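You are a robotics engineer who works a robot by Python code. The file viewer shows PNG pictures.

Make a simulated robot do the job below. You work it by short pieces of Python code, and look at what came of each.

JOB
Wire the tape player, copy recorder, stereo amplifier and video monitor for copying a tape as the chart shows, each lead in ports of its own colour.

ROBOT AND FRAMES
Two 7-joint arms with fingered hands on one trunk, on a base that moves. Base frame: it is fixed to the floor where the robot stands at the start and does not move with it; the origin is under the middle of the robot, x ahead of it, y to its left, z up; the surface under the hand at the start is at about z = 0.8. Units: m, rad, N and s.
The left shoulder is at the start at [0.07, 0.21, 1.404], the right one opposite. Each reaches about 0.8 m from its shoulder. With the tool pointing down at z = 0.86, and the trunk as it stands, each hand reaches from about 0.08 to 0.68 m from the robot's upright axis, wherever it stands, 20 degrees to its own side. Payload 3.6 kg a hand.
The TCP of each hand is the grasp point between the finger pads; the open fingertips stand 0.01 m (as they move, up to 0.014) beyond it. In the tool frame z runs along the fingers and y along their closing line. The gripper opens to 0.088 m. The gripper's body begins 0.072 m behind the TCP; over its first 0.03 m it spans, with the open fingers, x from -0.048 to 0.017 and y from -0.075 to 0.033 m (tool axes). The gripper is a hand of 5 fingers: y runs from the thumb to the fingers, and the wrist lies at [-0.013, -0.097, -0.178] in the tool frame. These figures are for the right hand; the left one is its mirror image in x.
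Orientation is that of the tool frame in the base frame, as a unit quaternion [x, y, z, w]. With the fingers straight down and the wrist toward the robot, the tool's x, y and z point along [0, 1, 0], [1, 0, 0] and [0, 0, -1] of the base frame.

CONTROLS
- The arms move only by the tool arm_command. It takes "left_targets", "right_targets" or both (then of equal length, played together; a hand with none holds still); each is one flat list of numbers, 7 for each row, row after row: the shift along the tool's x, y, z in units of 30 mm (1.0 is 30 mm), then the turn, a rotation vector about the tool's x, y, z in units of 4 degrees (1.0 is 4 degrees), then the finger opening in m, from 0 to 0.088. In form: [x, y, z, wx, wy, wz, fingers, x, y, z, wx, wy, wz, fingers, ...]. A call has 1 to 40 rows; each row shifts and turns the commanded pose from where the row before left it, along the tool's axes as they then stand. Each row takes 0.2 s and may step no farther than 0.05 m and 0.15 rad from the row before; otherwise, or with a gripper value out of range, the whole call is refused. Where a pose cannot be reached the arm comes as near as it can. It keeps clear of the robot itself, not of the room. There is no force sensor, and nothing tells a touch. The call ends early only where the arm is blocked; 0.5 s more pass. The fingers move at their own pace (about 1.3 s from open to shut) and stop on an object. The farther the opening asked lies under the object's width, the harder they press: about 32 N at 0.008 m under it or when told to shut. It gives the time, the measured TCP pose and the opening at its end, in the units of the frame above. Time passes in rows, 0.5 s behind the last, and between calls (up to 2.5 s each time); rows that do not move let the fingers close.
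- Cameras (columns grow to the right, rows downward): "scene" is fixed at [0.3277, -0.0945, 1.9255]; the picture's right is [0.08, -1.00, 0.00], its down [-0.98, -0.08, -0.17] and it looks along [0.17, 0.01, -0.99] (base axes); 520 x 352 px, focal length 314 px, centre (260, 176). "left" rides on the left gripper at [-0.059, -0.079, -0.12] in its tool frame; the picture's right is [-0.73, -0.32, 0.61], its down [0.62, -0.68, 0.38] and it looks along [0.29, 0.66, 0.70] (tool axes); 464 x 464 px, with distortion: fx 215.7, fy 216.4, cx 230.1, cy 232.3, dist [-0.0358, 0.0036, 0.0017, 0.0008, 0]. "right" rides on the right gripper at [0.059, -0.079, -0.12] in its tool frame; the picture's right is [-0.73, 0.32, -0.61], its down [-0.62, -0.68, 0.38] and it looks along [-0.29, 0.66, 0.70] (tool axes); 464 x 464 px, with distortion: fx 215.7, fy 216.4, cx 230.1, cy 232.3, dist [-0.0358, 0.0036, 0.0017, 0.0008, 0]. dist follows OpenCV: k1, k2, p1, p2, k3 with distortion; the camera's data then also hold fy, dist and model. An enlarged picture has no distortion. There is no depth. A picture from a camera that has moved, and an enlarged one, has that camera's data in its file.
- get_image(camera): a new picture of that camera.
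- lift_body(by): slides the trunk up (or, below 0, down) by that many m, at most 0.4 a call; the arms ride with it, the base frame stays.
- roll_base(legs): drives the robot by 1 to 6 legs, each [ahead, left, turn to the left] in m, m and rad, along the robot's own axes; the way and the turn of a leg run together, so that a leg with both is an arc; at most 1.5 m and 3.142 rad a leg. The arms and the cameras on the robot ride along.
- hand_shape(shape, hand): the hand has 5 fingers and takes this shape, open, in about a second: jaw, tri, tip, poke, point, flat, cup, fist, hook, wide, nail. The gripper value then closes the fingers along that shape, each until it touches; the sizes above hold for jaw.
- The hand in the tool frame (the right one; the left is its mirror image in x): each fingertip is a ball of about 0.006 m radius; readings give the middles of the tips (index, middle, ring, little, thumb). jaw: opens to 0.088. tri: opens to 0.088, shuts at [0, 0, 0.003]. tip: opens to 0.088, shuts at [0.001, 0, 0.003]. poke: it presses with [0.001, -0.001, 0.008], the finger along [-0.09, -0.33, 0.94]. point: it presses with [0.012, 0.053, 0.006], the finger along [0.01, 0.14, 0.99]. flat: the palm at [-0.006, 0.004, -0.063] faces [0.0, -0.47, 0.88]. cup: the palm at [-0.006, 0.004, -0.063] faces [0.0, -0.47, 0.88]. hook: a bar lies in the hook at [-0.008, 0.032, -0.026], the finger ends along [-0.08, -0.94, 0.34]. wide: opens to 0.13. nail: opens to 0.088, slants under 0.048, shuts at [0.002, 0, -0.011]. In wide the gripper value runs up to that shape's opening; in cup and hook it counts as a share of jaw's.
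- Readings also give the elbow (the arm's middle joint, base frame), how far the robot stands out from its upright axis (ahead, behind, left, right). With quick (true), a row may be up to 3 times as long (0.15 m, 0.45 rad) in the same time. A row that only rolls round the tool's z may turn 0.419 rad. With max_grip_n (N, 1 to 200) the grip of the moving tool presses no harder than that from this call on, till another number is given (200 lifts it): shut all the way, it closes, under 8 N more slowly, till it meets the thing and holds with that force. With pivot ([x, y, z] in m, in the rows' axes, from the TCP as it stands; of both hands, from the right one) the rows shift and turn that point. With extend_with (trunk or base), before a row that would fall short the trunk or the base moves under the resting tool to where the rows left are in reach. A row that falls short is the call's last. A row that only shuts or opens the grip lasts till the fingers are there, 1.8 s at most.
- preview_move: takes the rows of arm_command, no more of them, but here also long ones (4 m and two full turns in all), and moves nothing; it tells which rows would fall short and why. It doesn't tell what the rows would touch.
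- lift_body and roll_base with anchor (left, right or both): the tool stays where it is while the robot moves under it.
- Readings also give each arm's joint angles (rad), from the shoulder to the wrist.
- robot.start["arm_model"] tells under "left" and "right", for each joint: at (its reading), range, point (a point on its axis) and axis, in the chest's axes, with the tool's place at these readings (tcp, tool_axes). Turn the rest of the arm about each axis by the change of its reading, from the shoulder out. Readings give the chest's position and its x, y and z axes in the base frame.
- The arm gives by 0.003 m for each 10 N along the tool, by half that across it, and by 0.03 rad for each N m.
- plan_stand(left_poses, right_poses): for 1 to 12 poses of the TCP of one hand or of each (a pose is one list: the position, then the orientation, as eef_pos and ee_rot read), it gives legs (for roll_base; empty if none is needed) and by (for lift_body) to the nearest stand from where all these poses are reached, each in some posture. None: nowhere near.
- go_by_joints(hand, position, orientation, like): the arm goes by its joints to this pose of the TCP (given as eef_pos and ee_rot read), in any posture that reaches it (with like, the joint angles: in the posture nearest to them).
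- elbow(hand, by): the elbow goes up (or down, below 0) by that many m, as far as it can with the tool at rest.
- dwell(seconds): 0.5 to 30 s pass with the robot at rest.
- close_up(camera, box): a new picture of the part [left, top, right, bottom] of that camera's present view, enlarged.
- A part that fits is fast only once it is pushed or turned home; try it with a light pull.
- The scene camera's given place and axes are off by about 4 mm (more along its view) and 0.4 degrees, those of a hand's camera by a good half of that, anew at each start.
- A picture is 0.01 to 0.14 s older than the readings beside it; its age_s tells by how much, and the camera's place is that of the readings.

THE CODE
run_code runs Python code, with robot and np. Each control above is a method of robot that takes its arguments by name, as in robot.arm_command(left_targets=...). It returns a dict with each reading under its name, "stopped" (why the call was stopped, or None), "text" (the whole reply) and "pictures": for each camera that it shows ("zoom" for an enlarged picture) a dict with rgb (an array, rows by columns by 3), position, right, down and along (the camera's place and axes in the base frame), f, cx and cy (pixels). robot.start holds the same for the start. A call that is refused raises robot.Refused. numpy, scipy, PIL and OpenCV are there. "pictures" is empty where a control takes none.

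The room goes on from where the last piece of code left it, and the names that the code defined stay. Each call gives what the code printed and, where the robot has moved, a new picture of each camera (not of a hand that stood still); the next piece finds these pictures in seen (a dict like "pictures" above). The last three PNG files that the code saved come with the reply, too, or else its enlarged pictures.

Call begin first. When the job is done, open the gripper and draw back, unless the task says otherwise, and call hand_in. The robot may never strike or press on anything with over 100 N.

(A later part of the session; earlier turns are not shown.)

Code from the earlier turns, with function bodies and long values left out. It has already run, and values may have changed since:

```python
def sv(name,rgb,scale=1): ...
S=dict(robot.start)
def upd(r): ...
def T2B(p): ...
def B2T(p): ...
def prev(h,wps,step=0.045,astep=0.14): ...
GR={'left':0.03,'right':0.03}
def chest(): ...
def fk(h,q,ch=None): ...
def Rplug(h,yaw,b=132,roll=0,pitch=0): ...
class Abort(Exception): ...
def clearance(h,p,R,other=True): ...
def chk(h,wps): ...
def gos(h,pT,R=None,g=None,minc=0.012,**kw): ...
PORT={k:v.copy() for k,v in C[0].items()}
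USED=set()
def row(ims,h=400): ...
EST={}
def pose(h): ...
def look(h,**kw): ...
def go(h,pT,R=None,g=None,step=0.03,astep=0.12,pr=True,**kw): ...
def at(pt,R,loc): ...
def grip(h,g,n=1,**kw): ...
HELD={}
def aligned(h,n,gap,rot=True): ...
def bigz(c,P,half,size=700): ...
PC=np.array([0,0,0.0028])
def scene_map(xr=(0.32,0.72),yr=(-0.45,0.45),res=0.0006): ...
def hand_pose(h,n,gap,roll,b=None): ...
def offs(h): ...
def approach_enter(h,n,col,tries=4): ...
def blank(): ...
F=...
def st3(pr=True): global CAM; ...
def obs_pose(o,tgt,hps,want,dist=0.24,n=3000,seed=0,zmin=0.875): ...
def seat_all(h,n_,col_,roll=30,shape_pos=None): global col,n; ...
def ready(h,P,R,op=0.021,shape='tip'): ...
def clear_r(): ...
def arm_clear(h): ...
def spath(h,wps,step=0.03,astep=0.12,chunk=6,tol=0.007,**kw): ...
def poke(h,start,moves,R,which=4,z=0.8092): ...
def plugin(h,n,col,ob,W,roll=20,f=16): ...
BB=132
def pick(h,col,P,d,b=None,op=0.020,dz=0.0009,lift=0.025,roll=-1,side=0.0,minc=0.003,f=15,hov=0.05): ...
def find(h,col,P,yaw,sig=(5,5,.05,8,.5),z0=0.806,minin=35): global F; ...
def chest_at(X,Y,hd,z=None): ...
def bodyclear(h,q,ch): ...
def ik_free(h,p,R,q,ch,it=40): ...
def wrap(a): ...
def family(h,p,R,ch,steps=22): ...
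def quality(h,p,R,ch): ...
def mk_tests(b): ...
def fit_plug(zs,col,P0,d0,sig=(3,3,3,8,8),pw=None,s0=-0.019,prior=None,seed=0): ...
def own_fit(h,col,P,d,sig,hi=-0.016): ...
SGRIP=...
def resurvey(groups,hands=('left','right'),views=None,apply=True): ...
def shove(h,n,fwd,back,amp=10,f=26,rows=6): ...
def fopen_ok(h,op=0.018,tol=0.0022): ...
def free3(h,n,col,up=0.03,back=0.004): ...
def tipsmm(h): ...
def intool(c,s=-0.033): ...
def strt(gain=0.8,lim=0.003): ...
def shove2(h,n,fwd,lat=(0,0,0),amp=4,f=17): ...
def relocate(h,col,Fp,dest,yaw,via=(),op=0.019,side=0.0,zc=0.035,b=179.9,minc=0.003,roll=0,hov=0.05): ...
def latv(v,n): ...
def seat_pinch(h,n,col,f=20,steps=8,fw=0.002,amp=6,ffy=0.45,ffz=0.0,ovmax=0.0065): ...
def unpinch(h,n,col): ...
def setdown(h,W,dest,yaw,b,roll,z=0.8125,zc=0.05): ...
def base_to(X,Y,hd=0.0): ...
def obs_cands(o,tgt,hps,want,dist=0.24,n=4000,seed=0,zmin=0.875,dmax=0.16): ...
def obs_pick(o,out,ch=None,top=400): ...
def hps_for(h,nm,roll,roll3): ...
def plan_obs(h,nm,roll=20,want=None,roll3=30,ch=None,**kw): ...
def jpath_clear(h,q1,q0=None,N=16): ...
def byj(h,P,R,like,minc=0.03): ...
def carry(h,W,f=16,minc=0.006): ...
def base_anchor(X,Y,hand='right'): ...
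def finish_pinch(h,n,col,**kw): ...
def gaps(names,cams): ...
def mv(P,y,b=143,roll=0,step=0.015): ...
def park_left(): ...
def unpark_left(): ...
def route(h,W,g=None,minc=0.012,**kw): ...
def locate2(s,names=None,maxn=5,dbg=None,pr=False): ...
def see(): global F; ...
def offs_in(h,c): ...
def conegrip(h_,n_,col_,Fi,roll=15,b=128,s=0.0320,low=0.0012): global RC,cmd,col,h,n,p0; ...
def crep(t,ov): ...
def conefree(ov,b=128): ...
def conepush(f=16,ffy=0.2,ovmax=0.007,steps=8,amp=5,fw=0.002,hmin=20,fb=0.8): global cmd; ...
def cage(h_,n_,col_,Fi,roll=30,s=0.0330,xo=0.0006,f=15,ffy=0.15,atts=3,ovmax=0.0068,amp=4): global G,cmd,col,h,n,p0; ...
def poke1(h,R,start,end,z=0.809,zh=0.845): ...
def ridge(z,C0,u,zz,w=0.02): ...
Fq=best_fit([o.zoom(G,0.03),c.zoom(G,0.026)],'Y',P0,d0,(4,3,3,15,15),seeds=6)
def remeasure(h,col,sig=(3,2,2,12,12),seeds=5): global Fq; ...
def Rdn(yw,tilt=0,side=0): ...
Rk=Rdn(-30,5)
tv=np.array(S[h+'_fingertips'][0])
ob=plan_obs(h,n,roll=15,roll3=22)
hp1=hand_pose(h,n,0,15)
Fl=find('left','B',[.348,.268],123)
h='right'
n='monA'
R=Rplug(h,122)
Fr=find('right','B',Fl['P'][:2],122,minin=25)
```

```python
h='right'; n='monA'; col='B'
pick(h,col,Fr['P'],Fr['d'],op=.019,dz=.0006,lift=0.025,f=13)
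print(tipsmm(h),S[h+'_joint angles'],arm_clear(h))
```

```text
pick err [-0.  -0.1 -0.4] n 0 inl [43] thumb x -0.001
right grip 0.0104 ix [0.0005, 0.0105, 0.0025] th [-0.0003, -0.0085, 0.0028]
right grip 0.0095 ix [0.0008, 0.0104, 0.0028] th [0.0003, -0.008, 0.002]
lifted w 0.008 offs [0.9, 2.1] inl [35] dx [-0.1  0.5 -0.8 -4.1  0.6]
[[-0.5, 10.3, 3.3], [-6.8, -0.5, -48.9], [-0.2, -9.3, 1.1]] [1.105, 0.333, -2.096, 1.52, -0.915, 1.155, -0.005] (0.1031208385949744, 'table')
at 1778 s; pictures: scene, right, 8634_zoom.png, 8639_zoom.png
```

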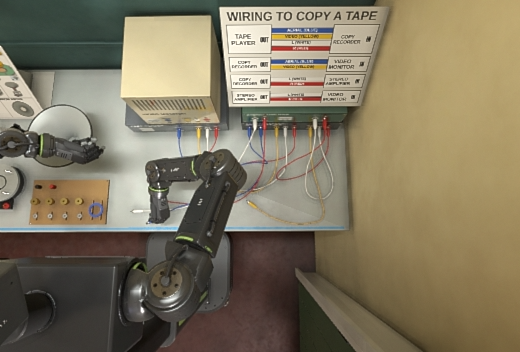

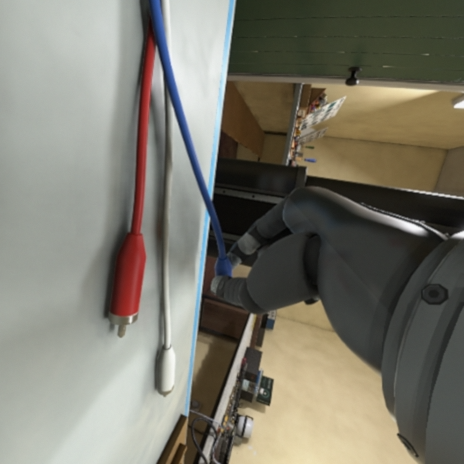

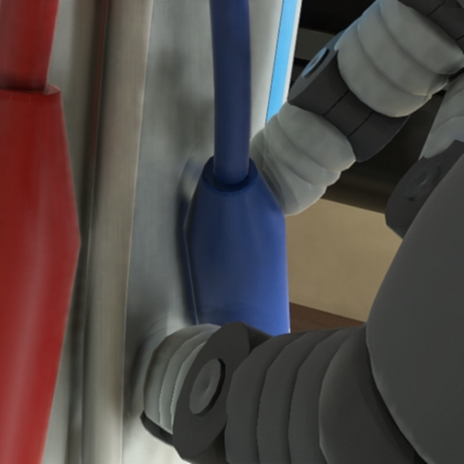

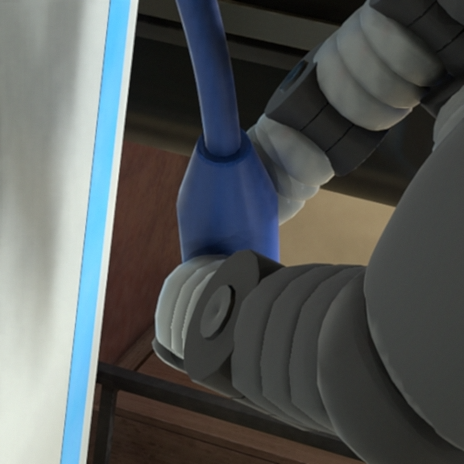

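```python
h='right'; n='monA'; col='B'
Wp=[((.40,.25,.85),100,0),((.47,.25,.858),72,0),((.535,.23,.872),48,0),((.60,.225,.895),32,0)]
hp0=hand_pose(h,n,0.03,5); hp1=hand_pose(h,n,-0.004,5)
print(prev(h,[(T2B(p),Rplug(h,y,b=BB,roll=r_),0) for p,y,r_ in Wp]+[(hp0[0],hp0[1],0),(hp1[0],hp1[1],0)]))
for w in Wp:
    carry(h,[w],f=13); print(tipsmm(h),arm_clear(h))
    if abs(tipsmm(h)[2][0])>3.2 or S[h+'_gripper_width']<0.006: break
c,o=remeasure(h,col)
blank(); sv('b.png',row(Fq['ims'])); sv('c.png',scene_map((0.32,0.72),(-0.40,0.42),0.0006))
```

```text
every row is in reach
right fingertips at the last pose, as now bent (base frame): [[0.647, 0.254, 0.929], [0.614, 0.242, 0.97], [0.619, 0.241, 0.984], [0.623, 0.241, 0.995], [0.648, 0.234, 0.931]]
w 0.0083 q [ 1.11  0.52 -2.02  1.63 -0.85  0.95  0.11] elb [ 0.44 -0.08  1.16]
[[-0.1, 11.6, 4.3], [-6.8, -0.5, -48.9], [-0.2, -9.3, 1.1]] (0.10691285710777293, 'left')
w 0.0081 q [ 1.09  0.65 -1.96  1.66 -0.72  0.67  0.24] elb [ 0.42 -0.11  1.16]
[[0.8, 10.3, 3.2], [-6.8, -0.5, -48.9], [-1.2, -9.7, 0.7]] (0.09925533947780046, 'left')
w 0.0088 q [ 1.08  0.76 -1.9   1.74 -0.66  0.35  0.38] elb [ 0.41 -0.14  1.17]
[[0.6, 10.0, 3.0], [-6.8, -0.5, -48.9], [0.4, -9.3, 2.1]] (0.10546207554745429, 'left')
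w 0.0088 q [ 1.16  0.74 -1.91  1.71 -0.6   0.18  0.54] elb [ 0.42 -0.13  1.18]
[[0.6, 10.0, 3.0], [-6.8, -0.5, -48.9], [0.4, -9.3, 2.1]] (0.07843159707917419, 'left')
plug [0.6191 0.2368 0.8942] [29.6  4.5] [37, 34] G [0.6016 0.2266 0.8932] hold 20.2 n 2 1 w 0.0088 [[0.6, 10.0, 3.0], [-6.8, -0.5, -48.9], [0.4, -9.3, 2.1]]
at 1783 s; pictures: scene, right, b.png, c.png
```

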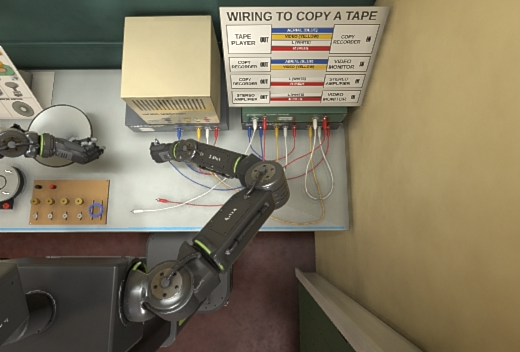

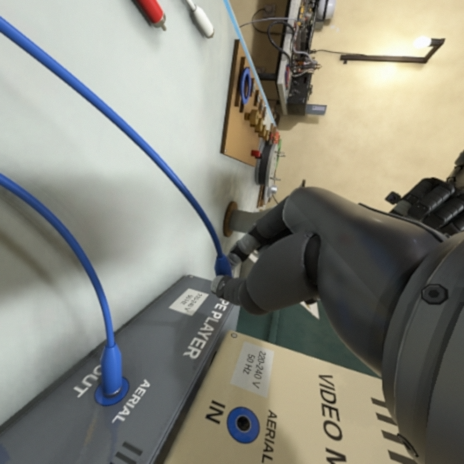

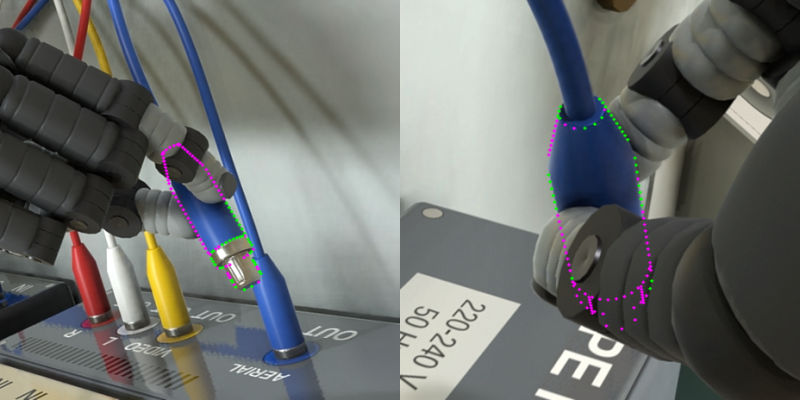

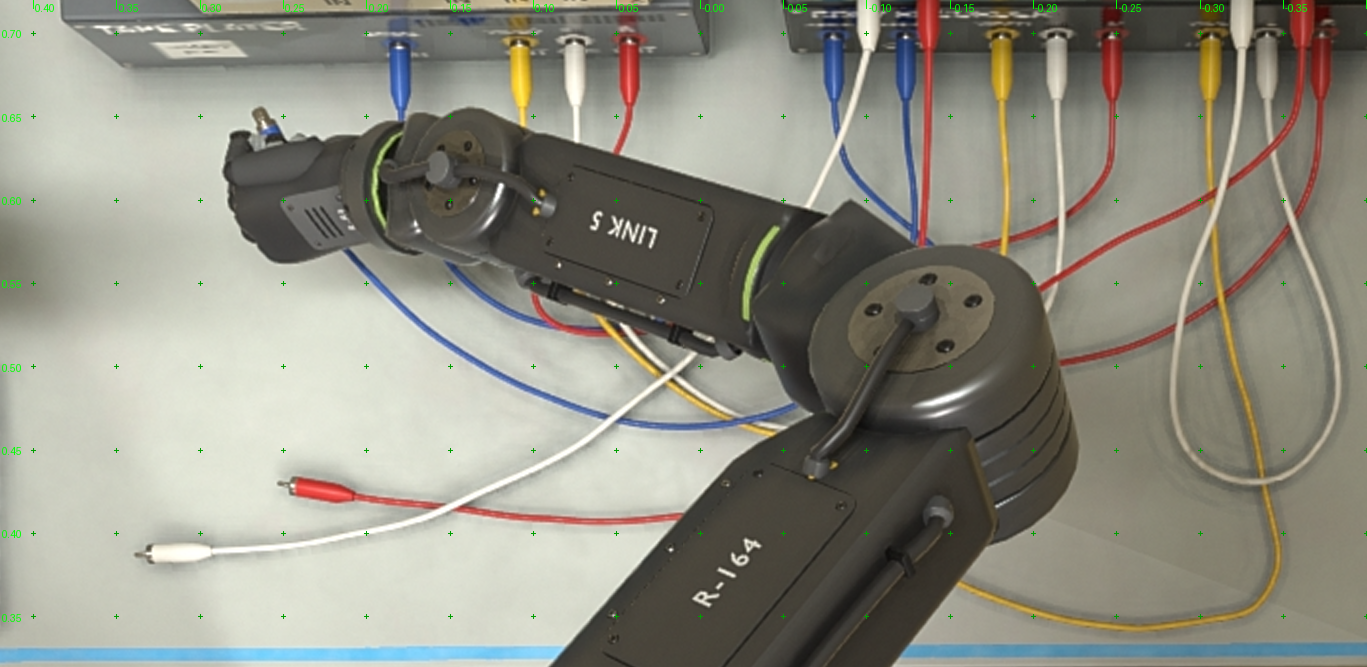

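```python
h='right'; n='monA'; col='B'
print(prev('left',[(ob[1],ob[2],GR['left'])]))
plugin(h,n,col,ob,[((.615,.205,.92),12,4)],roll=8,f=14)
blank(); sv('b.png',row(F['ims']))
```

```text
every row is in reach
left fingertips at the last pose, as now bent (base frame): [[0.541, 0.332, 0.904], [0.535, 0.348, 0.949], [0.537, 0.34, 0.963], [0.538, 0.333, 0.972], [0.566, 0.347, 0.916]]
w 0.0082 q [1.538, 0.63, -2.299, 1.984, -0.152, -0.599, 0.611]
gap 29.3 lat 1.01 6.51 yp [4.4 9.6] inl [44, 34] hold 20.8 offs [-0.6, 0.5] w 0.0081 n 4 4
at 1787 s; pictures: scene, right, left, b.png
```

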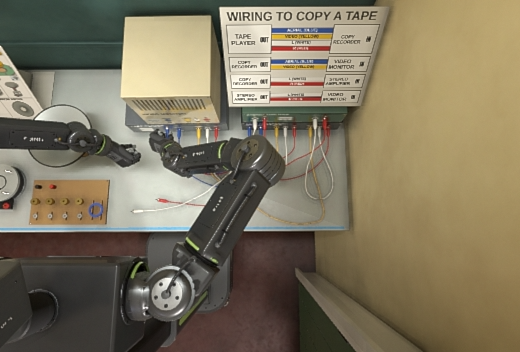

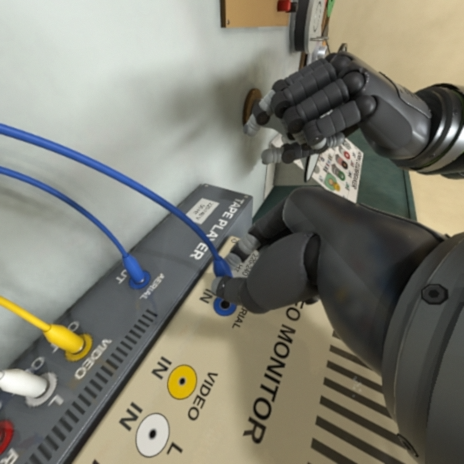

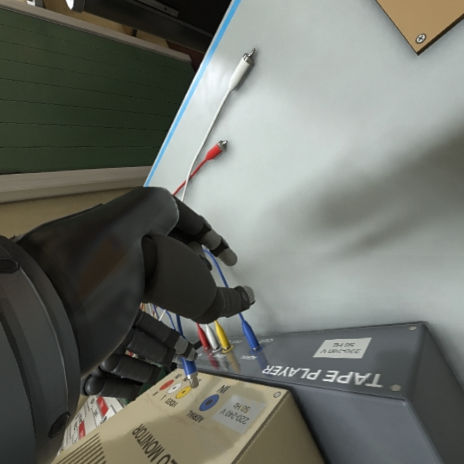

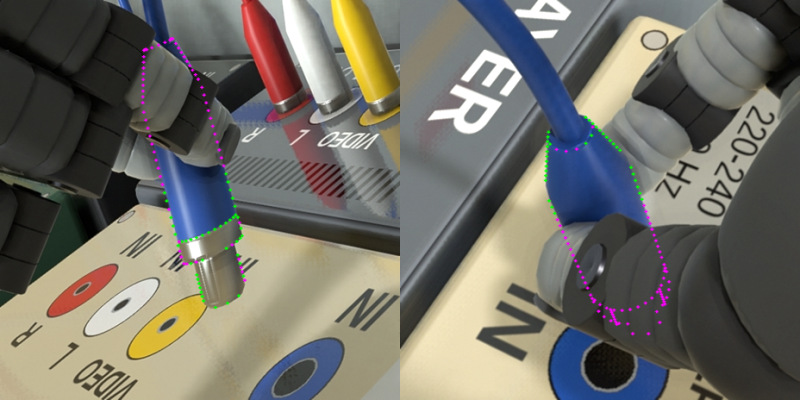

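```python
h='right'; n='monA'; col='B'
p_,R_=aligned(h,n,-0.003); print(clearance(h,p_,R_))
approach_enter(h,n,col)
print(tipsmm(h),S[h+'_joint angles'])
blank(); sv('b.png',row(F['ims']))
```

```text
(0.012084914455174131, 'left:lit')
gap 13.7 lat 0.12 1.38 yp [1.1 0.8] inl [41, 28] hold 20.6 offs [-0.5, 0.6] w 0.0081 n 4 4
gap 7.4 lat -0.39 -0.18 yp [2.1 2.3] inl [43, 25] hold 19.2 offs [0.2, 1.7] w 0.01 n 4 4
[[0.8, 9.2, 3.6], [-6.8, -0.5, -48.9], [0.4, -9.5, 2.0]] [1.618, 0.539, -2.334, 1.843, 0.147, -0.426, 0.586]
at 1790 s; pictures: scene, right, b.png
```

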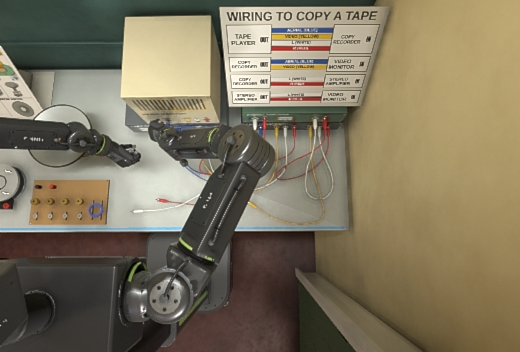

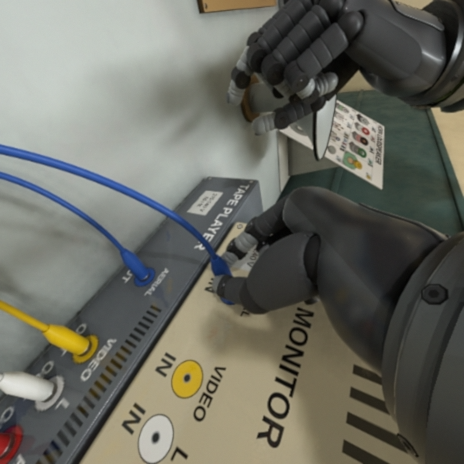

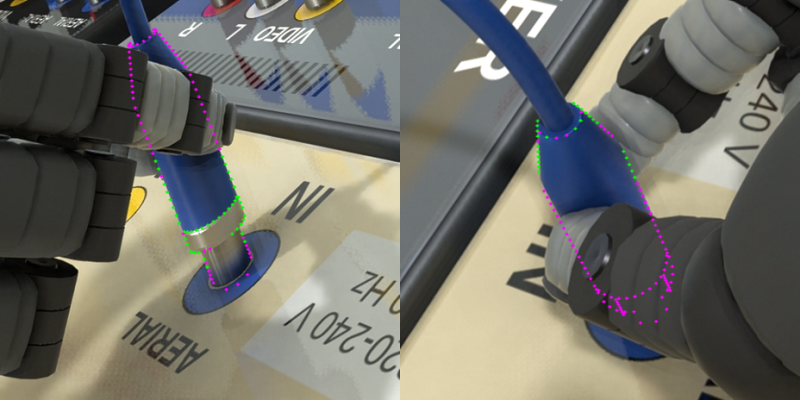

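```python
h='right'; n='monA'; col='B'
ok=seat_pinch(h,n,col,amp=6,ffy=0.25,steps=10,ovmax=.0055)
print(ok,tipsmm(h),clearance(h,*pose(h)))
blank(); sv('b.png',row(F['ims']))
```

```text
gap 6.4 lat -0.75 -0.29 yp [-0.3 -1.7] inl [41, 29] hold 19.1 offs [-0.5, 1.5] w 0.0073 n 4 4
    overdrive 1.9 drift [-0.   1.1  0.4]
gap 5.5 lat -0.61 -0.27 yp [ 1.2 -0. ] inl [33, 33] hold 18.8 offs [-0.5, 1.5] w 0.0074 n 4 4
    overdrive 2.7 drift [-0.   1.4  0.2]
gap 4.5 lat -0.50 -0.38 yp [ 1.7 -1.1] inl [35, 33] hold 17.9 offs [-0.5, 0.3] w 0.0074 n 4 4
    overdrive 2.8 drift [-0.   1.8  0.6]
gap 4.0 lat -0.49 -0.27 yp [ 2.5 -0.9] inl [34, 32] hold 18.0 offs [-0.7, 1.0] w 0.0074 n 4 4
    overdrive 4.4 drift [0.  1.3 0.8]
gap 1.6 lat -0.30 -0.27 yp [ 2.3 -0.2] inl [31, 32] hold 17.3 offs [-0.8, 0.8] w 0.0074 n 4 3
    overdrive 3.3 drift [0.  1.2 0.6]
gap 0.7 lat -0.22 -0.25 yp [3.4 0.4] inl [24, 36] hold 17.0 offs [-0.9, 1.0] w 0.0074 n 4 3
    overdrive 4.1 drift [0.  0.8 0.3]
gap 0.0 lat -0.13 -0.14 yp [ 1.2 -0.6] inl [22, 36] hold 15.9 offs [-0.9, 1.1] w 0.0074 n 4 3
    overdrive 4.3 drift [0.  0.8 0.9]
True [[0.8, 9.2, 3.6], [-6.8, -0.5, -48.9], [-0.3, -7.6, 2.0]] (0.00999637084548822, 'left:lit')
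at 1805 s; pictures: scene, right, b.png
```

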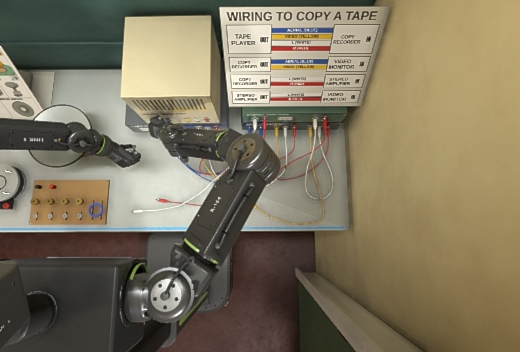

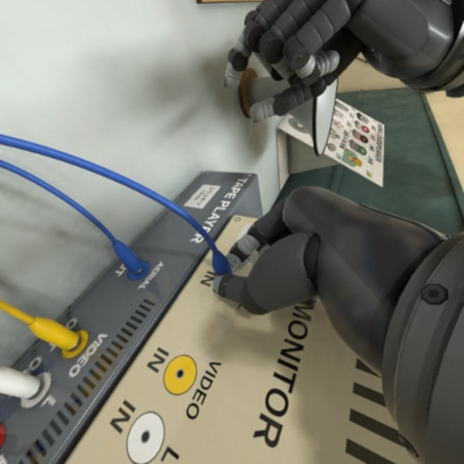

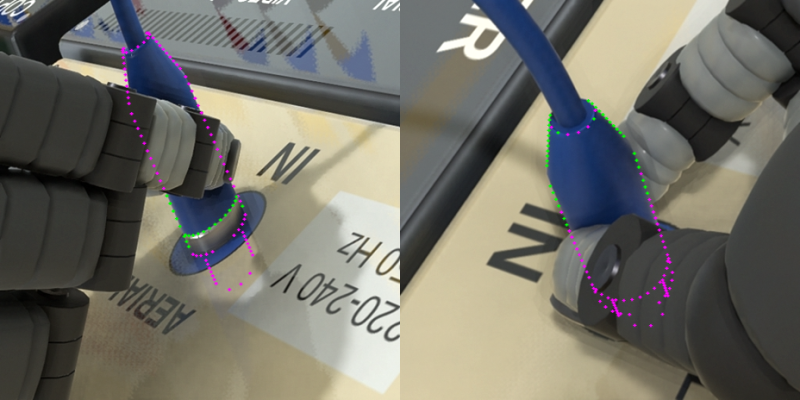

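```python
h='right'; n='monA'; col='B'
Fi=unpinch(h,n,col); o=look('left',maxn=4)
blank(); sv('b.png',row(F['ims']+[bigz(o,PORT[n]-[0.003,0,0],0.014)[1]]))
```

```text
right grip 0.0191 ix [-0.0007, 0.0158, 0.0026] th [0.0004, -0.0149, 0.0012]
monA free: gap -0.0 yp [ 1.6 -0.6] inl [52, 61]
at 1808 s; pictures: scene, right, b.png
```

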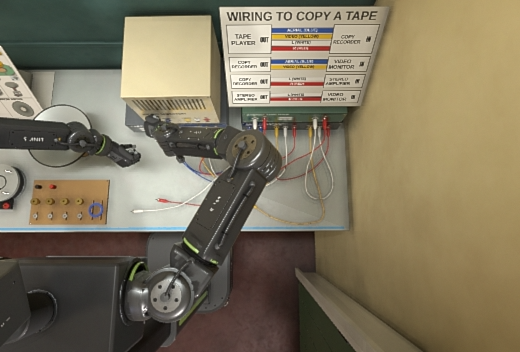

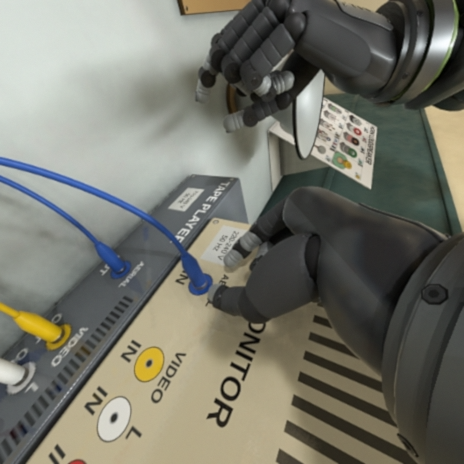

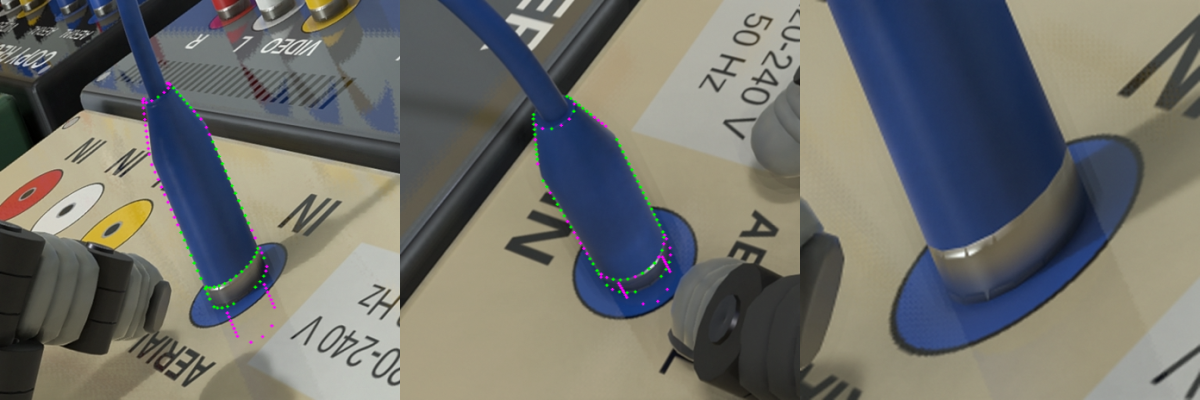

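```python
USED.add('monA')
gos('left',(.57,.36,1.0),Rplug('left',-52,roll=15,pitch=8),pr=False); gos('left',(.575,.40,1.05),Rplug('left',-42,roll=10),pr=True)
h='right'; n='monL'; col='W'
gos(h,(.60,.19,.99),Rplug(h,0,roll=8),pr=False,step=0.02)
W=[((.52,.2,.99),35,132,4),((.43,.26,.95),72,132,0),((.39,.29,.88),91,132,0)]
print(prev(h,[(T2B(p),Rplug(h,y,b=b,roll=r_),0.019) for p,y,b,r_ in W]))
route(h,W,g=0.019)
Fr=find('right','W',[.387,.331],92,minin=25)
ob=plan_obs(h,n,roll=8,want=[0.36,-0.82,-0.44],zmin=0.955)
blank(); sv('b.png',Fr['ims'][0])
```

```text
left at [0.573 0.398 1.05 ] q [ 1.82  1.12 -2.22  2.1  -0.83  0.46  0.8 ] elb [0.35 0.74 1.32]
every row is in reach
right fingertips at the last pose, as now bent (base frame): [[0.35, 0.321, 0.877], [0.371, 0.295, 0.911], [0.374, 0.299, 0.927], [0.374, 0.302, 0.937], [0.38, 0.323, 0.878]]
right q [ 1.41  0.33 -2.41  1.78 -0.25  0.56 -0.16] elb [ 0.49 -0.03  1.23] (0.13711656955982843, 'left')
found [0.3871 0.3385 0.806 ] [93.1  0. ] [77] n 0 raw z,pitch [0.806 0.3  ]
obs [0.601 0.177 1.052] [-42.89  -0.88 -10.1    0.29 336.4  272.49] [ 0.38 -0.8  -0.46] [ 1.49  0.53 -1.93  1.84 -0.68  0.13  0.83]
at 1817 s; pictures: scene, right, left, b.png
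```

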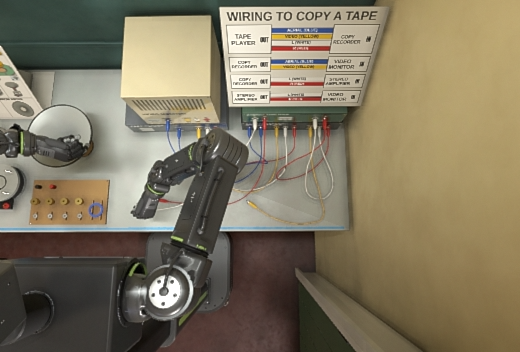

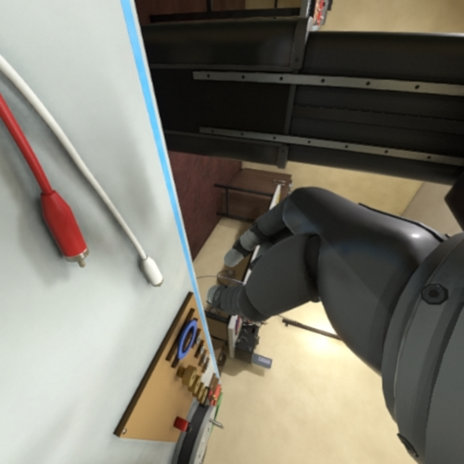

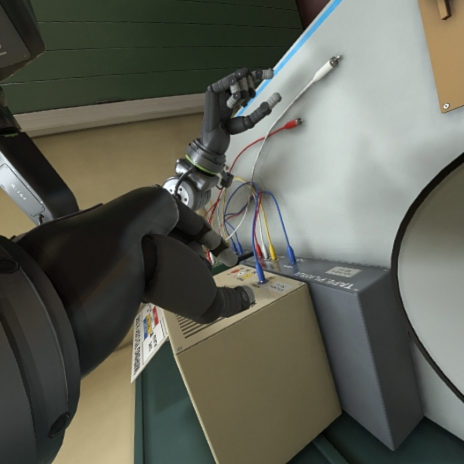

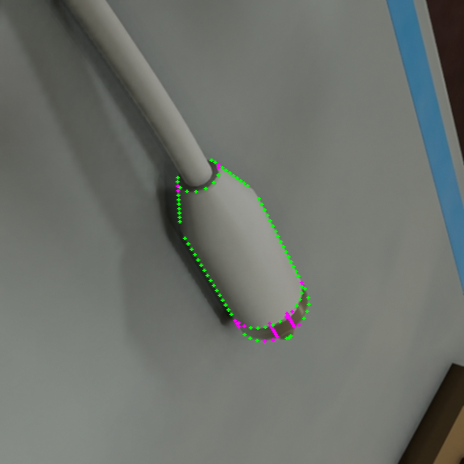

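```python
h='right'; n='monL'; col='W'
r=upd(robot.elbow(hand=h,by=-0.08)); EST.pop(h,None); print(S[h+'_joint angles'])
Fr=find('right','W',Fr['P'][:2],93,minin=25)
pick(h,col,Fr['P'],Fr['d'],op=.019,dz=.0006,lift=0.025,f=13)
print(tipsmm(h),S[h+'_joint angles'],arm_clear(h))
```

```text
[1.045, 0.548, -1.915, 1.777, -0.99, 0.805, 0.375]
found [0.3874 0.3368 0.806 ] [92.9  0. ] [75] n 0 raw z,pitch [ 0.806 -0.   ]
pick err [ 0.6 -0.7 -0.8] n 0 inl [37] thumb x -0.0005
right grip 0.0139 ix [0.0009, 0.0106, 0.0022] th [-0.001, -0.0096, 0.0021]
right grip 0.0124 ix [0.0013, 0.008, 0.0026] th [0.0, -0.0086, 0.0009]
lifted w 0.01 offs [-0.5, 1.8] inl [36] dx [ 0.4 -2.1 -0.1  0.9  8.2]
[[1.3, 8.0, 2.6], [-6.9, -2.1, -50.3], [-1.4, -9.9, 1.9]] [0.941, 0.408, -1.894, 1.543, -0.963, 0.859, 0.283] (0.10043221343720204, 'table')
at 1825 s; pictures: scene, right, 8865_zoom.png, 8872_zoom.png, 8877_zoom.png
```

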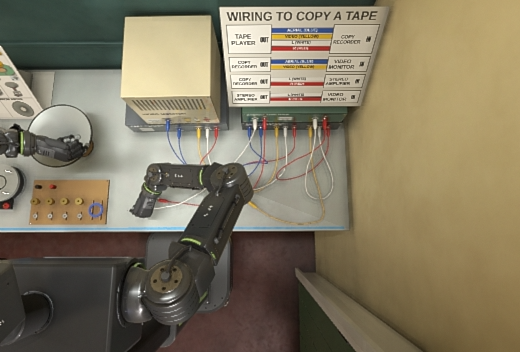

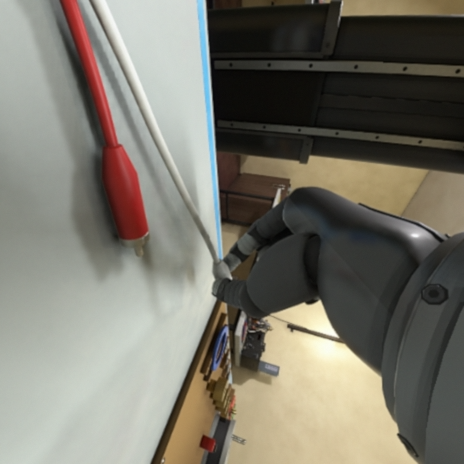

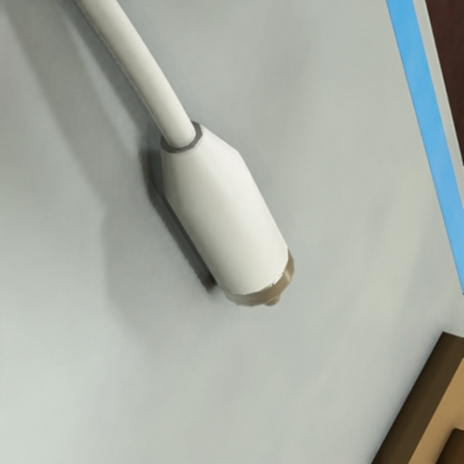

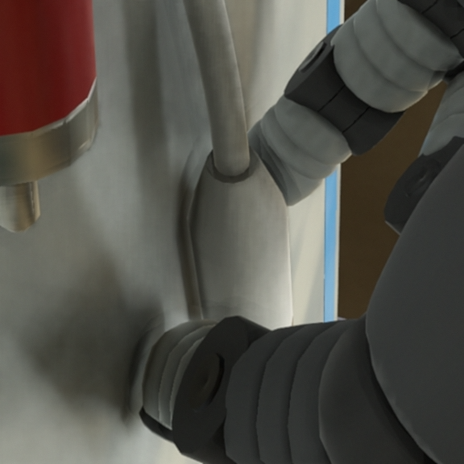

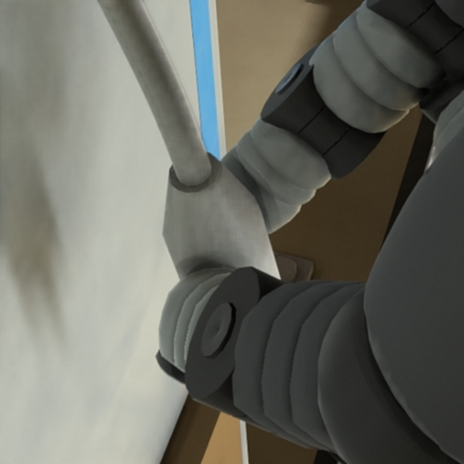

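```python
h='right'; n='monL'; col='W'
Wp=[((.44,.265,.86),66,0),((.485,.19,.905),38,2),((.545,.125,.935),14,6)]
hp0=hand_pose(h,n,0.03,8); hp1=hand_pose(h,n,-0.004,8)
print(prev(h,[(T2B(p),Rplug(h,y,b=BB,roll=r_),0) for p,y,r_ in Wp]+[(hp0[0],hp0[1],0),(hp1[0],hp1[1],0)]))
for w in Wp:
    carry(h,[w],f=14); print(tipsmm(h),arm_clear(h))
    if abs(tipsmm(h)[2][0])>3.2 or S[h+'_gripper_width']<0.006: break
c,o=remeasure(h,col)
blank(); sv('b.png',row(Fq['ims'])); sv('c.png',scene_map((0.32,0.72),(-0.40,0.42),0.0006))
```

```text
every row is in reach
right fingertips at the last pose, as now bent (base frame): [[0.654, 0.157, 0.928], [0.62, 0.149, 0.971], [0.627, 0.149, 0.985], [0.63, 0.15, 0.995], [0.656, 0.139, 0.933]]
w 0.0 q [ 0.96  0.7  -1.87  1.8  -0.98  0.51  0.48] elb [ 0.4  -0.12  1.15]
Traceback (most recent call last):
  File "code268", line 6, in <module>
    carry(h,[w],f=14); print(tipsmm(h),arm_clear(h))
    ~~~~~^^^^^^^^^^^^
  File "code141", line 7, in carry
    if S[h+'_gripper_width']<0.005: raise Abort('lost the plug')
                                    ^^^^^^^^^^^^^^^^^^^^^^^^^^^^
Abort: lost the plug
at 1827 s; pictures: scene, right
```

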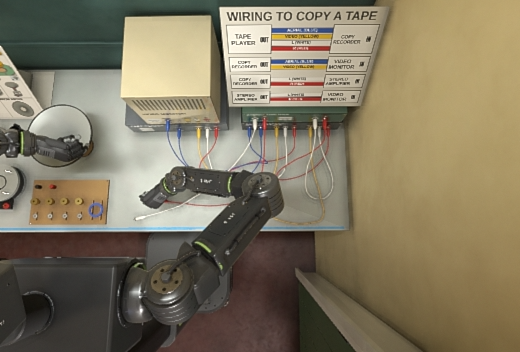

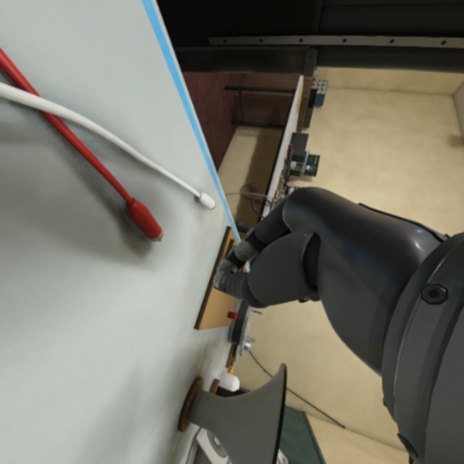

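```python
h='right'; n='monL'; col='W'; HELD.pop(h,None)
grip(h,0.019)
m=scene_map((0.32,0.52),(0.1,0.42),0.0004)
blank(); sv('b.png',m)
```

```text
right grip 0.0172 ix [0.0002, 0.0153, 0.0043] th [-0.0005, -0.016, 0.0019]
at 1828 s; pictures: scene, right, b.png
```

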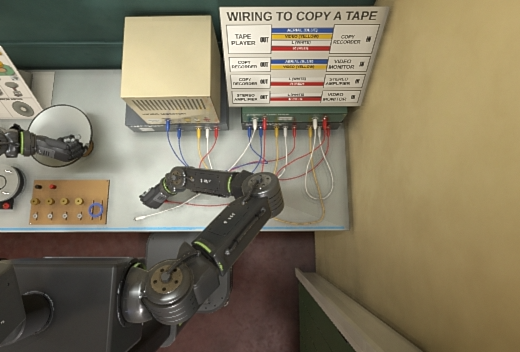

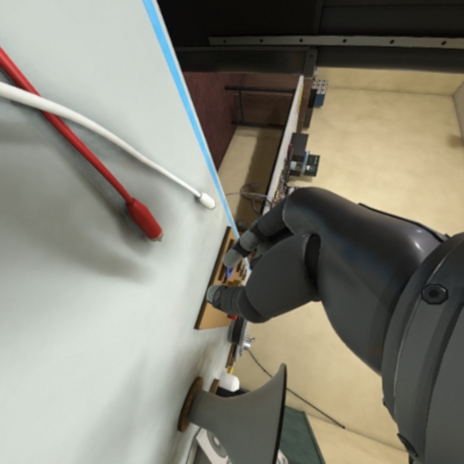

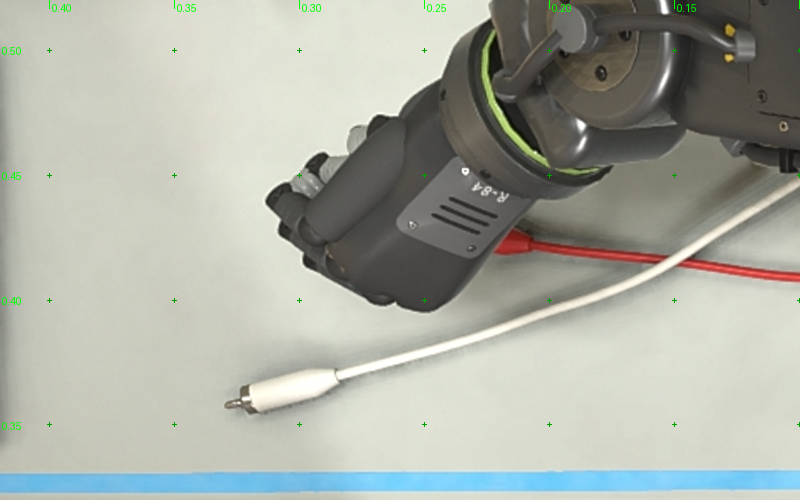

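```python
h='right'; n='monL'; col='W'
route(h,[((.368,.29,.875),103,132,0)],g=0.019,step=0.02)
Fl=find('left','W',[.360,.326],105,minin=25)
Fr=find('right','W',[.360,.326],105,minin=25)
pick(h,col,Fr['P'],Fr['d'],op=.019,dz=.0004,lift=0.02,f=12)
c,o=remeasure(h,col,sig=(2,1.5,1.5,7,9))
print(offs(h))
blank(); sv('b.png',row(Fq['ims']))
```

```text
right q [ 1.04  0.48 -1.92  1.73 -1.02  0.95  0.31] elb [ 0.44 -0.07  1.15] (0.13429945081530098, 'left')
found [0.3588 0.3278 0.806 ] [105.1   0. ] [78] n 1 raw z,pitch [0.806 0.1  ]
found [0.3589 0.3297 0.806 ] [105.1   0. ] [77] n 0 raw z,pitch [0.806 0.1  ]
pick err [0.6 0.8 0.1] n 0 inl [45] thumb x -0.0003
right grip 0.0111 ix [0.0013, 0.0094, 0.0032] th [0.0003, -0.011, 0.0016]
right grip 0.0082 ix [0.0024, 0.0083, 0.0034] th [0.0003, -0.011, 0.0016]
lifted w 0.0076 offs [1.2, 1.4] inl [34] dx [-0.1  0.1 -2.7 -8.2 -1.4]
plug [0.3636 0.3281 0.824 ] [98.3 -1.8] [54, 43] G [0.3648 0.3096 0.8265] hold 18.6 n 0 1 w 0.0076 [[1.6, 8.1, 3.1], [-7.4, -1.8, -49.3], [2.4, -10.5, 1.9]]
[0.5, 0.7]
at 1835 s; pictures: scene, right, b.png
```

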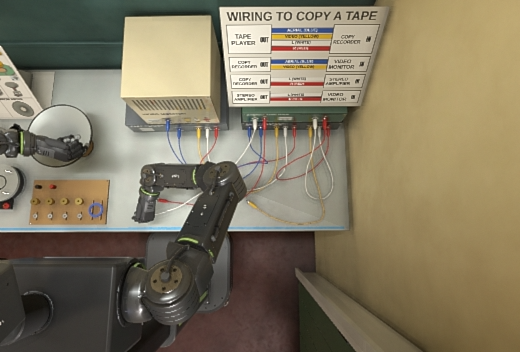

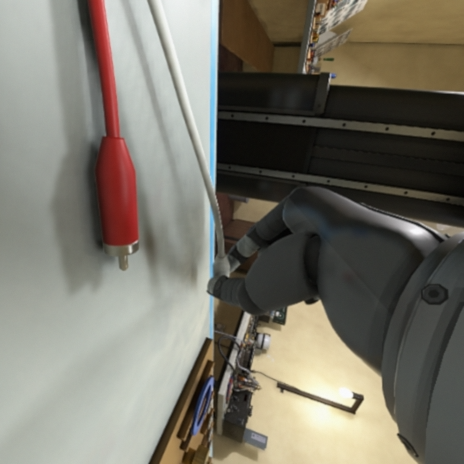

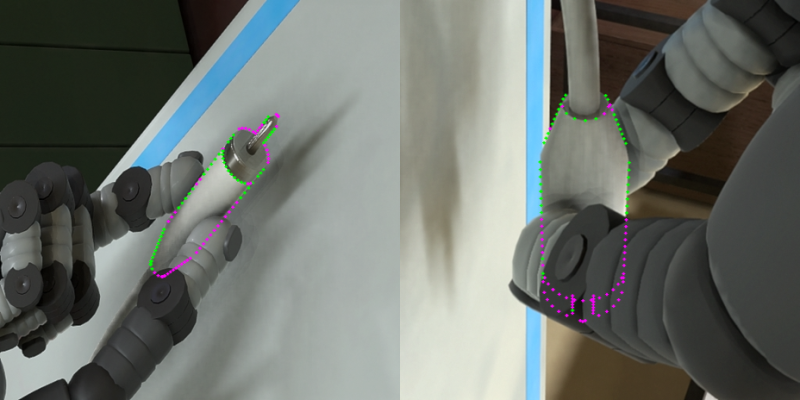

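```python
h='right'; n='monL'; col='W'
def carry2(h,W,f=12):
    for p_,y,r_ in W:
        w=[(T2B(p_),Rplug(h,y,b=BB,roll=r_),0)]; c_=chk(h,w)
        if c_[0]<0.006: raise Abort('clearance %s'%(c_,))
        spath(h,w,step=0.018,astep=0.11,max_grip_n=f); T=tipsmm(h)
        print(np.round(p_,3),'w',S[h+'_gripper_width'],T[0],T[2],'q',np.round(S[h+'_joint angles'],2))
        if S[h+'_gripper_width']<0.0058 or abs(T[2][0])>3.4: print('stop: grip doubtful'); return False
    return True
Wp=[((.405,.315,.85),88,0),((.46,.295,.885),66,0),((.51,.24,.925),46,2),((.555,.165,.952),24,5),((.60,.105,.945),6,8)]
ok=carry2(h,Wp)
c,o=remeasure(h,col); print(offs(h))
blank(); sv('b.png',row(Fq['ims'])); sv('c.png',scene_map((0.32,0.72),(-0.40,0.42),0.0006))
```

```text
[0.405 0.315 0.85 ] w 0.0076 [1.6, 9.5, 3.3] [1.2, -11.1, 2.5] q [ 0.96  0.46 -1.86  1.62 -1.    0.79  0.37]
[0.46  0.295 0.885] w 0.0066 [0.8, 7.4, 2.8] [-1.6, -10.7, 2.2] q [ 1.01  0.63 -1.84  1.79 -1.01  0.52  0.6 ]
[0.51  0.24  0.925] w 0.0066 [0.8, 7.4, 2.8] [-1.6, -10.7, 2.2] q [ 1.23  0.83 -2.    2.   -1.06  0.2   0.86]
[0.555 0.165 0.952] w 0.0068 [1.8, 8.7, 3.4] [-0.4, -10.8, 1.3] q [ 1.68  0.84 -2.51  2.13 -0.89 -0.24  1.01]
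[0.6   0.105 0.945] w 0.0068 [1.8, 8.7, 3.4] [-0.4, -10.8, 1.3] q [ 1.64  0.94 -2.44  2.08 -0.44 -0.36  0.68]
plug [0.622  0.1078 0.9406] [ 9.7 -2.2] [12, 42] G [0.6017 0.1037 0.9436] hold 20.8 n 4 1 w 0.0068 [[1.8, 8.7, 3.4], [-7.2, -1.9, -49.3], [-0.4, -10.8, 1.3]]
[0.3, 3.4]
at 1844 s; pictures: scene, right, b.png, c.png
```

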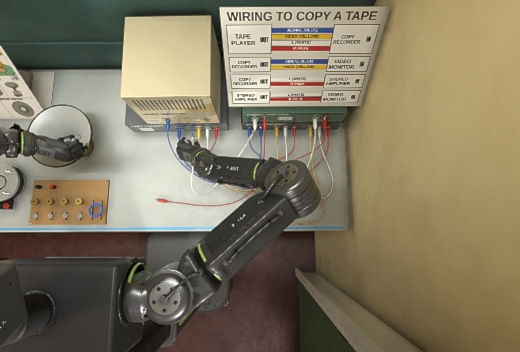

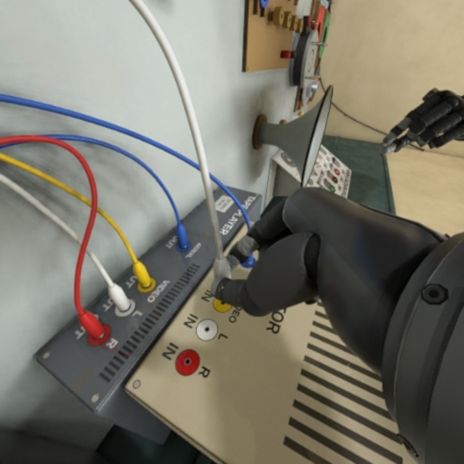

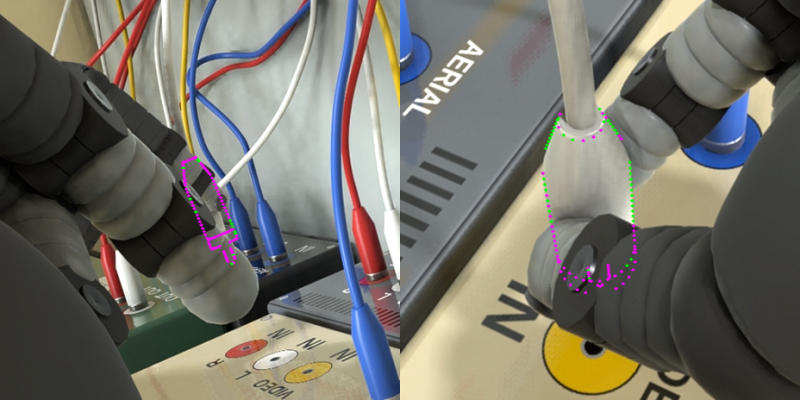

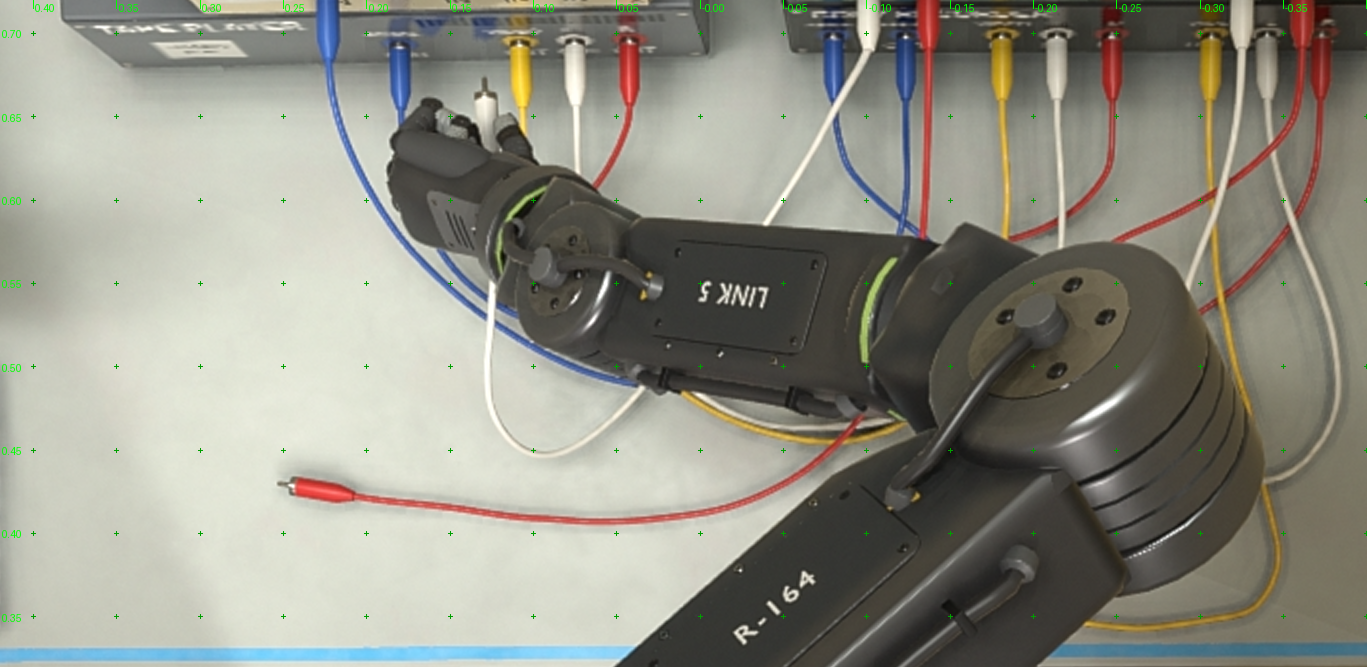

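```python
h='right'; n='monL'; col='W'
r=upd(robot.elbow(hand=h,by=-0.05)); EST.pop(h,None); print(S[h+'_joint angles'],S[h+'_gripper_width'])
print(prev('left',[(ob[1],ob[2],GR['left'])]))
plugin(h,n,col,ob,[],roll=8,f=14)
blank(); sv('b.png',row(F['ims']))
```

```text
[1.286, 1.077, -1.995, 2.075, 0.115, -0.319, -0.052] 0.0083
every row is in reach
left fingertips at the last pose, as now bent (base frame): [[0.579, 0.21, 1.048], [0.565, 0.246, 1.077], [0.568, 0.247, 1.093], [0.57, 0.248, 1.104], [0.599, 0.235, 1.048]]
w 0.0076 q [1.239, 1.035, -1.934, 1.981, 0.106, -0.333, -0.003]
gap 33.2 lat -2.46 4.63 yp [-0.9  1.2] inl [44, 32] hold 19.8 offs [-0.5, 1.0] w 0.0076 n 4 4
at 1848 s; pictures: scene, right, left, b.png
```

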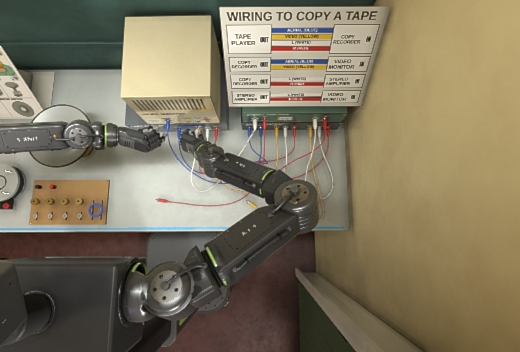

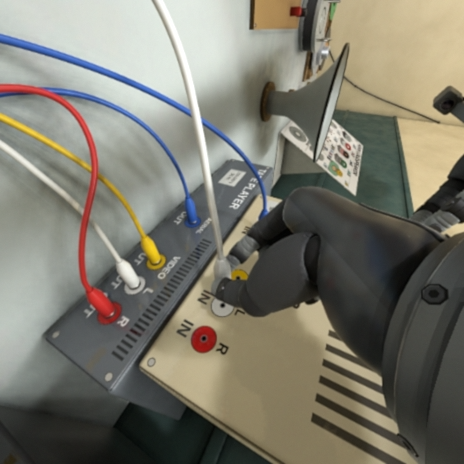

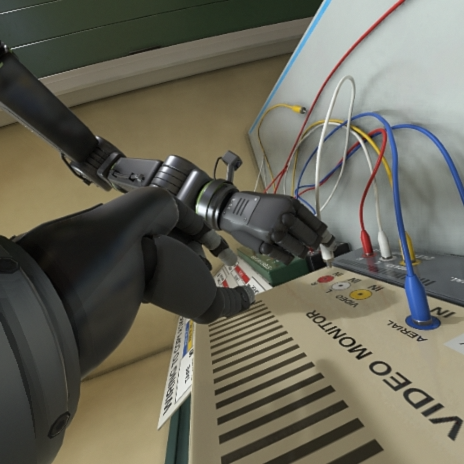

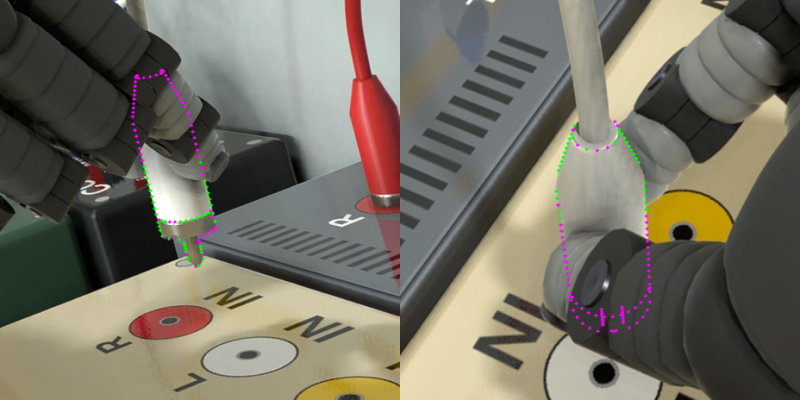

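```python
h='right'; n='monL'; col='W'
approach_enter(h,n,col)
print(tipsmm(h),S[h+'_joint angles'])
blank(); sv('b.png',row(F['ims']))
```

```text
gap 11.9 lat 0.56 -0.99 yp [ 1.  -0.1] inl [40, 35] hold 19.7 offs [-0.4, 1.1] w 0.0076 n 4 4
gap 6.7 lat -0.11 -0.02 yp [ 0.4 -1. ] inl [33, 33] hold 19.1 offs [-1.9, 0.8] w 0.0077 n 4 4
[[3.6, 7.6, 2.7], [-7.2, -1.9, -49.3], [0.5, -10.5, 2.1]] [1.335, 0.953, -2.018, 1.861, 0.213, -0.248, -0.038]
at 1852 s; pictures: scene, right, b.png
```

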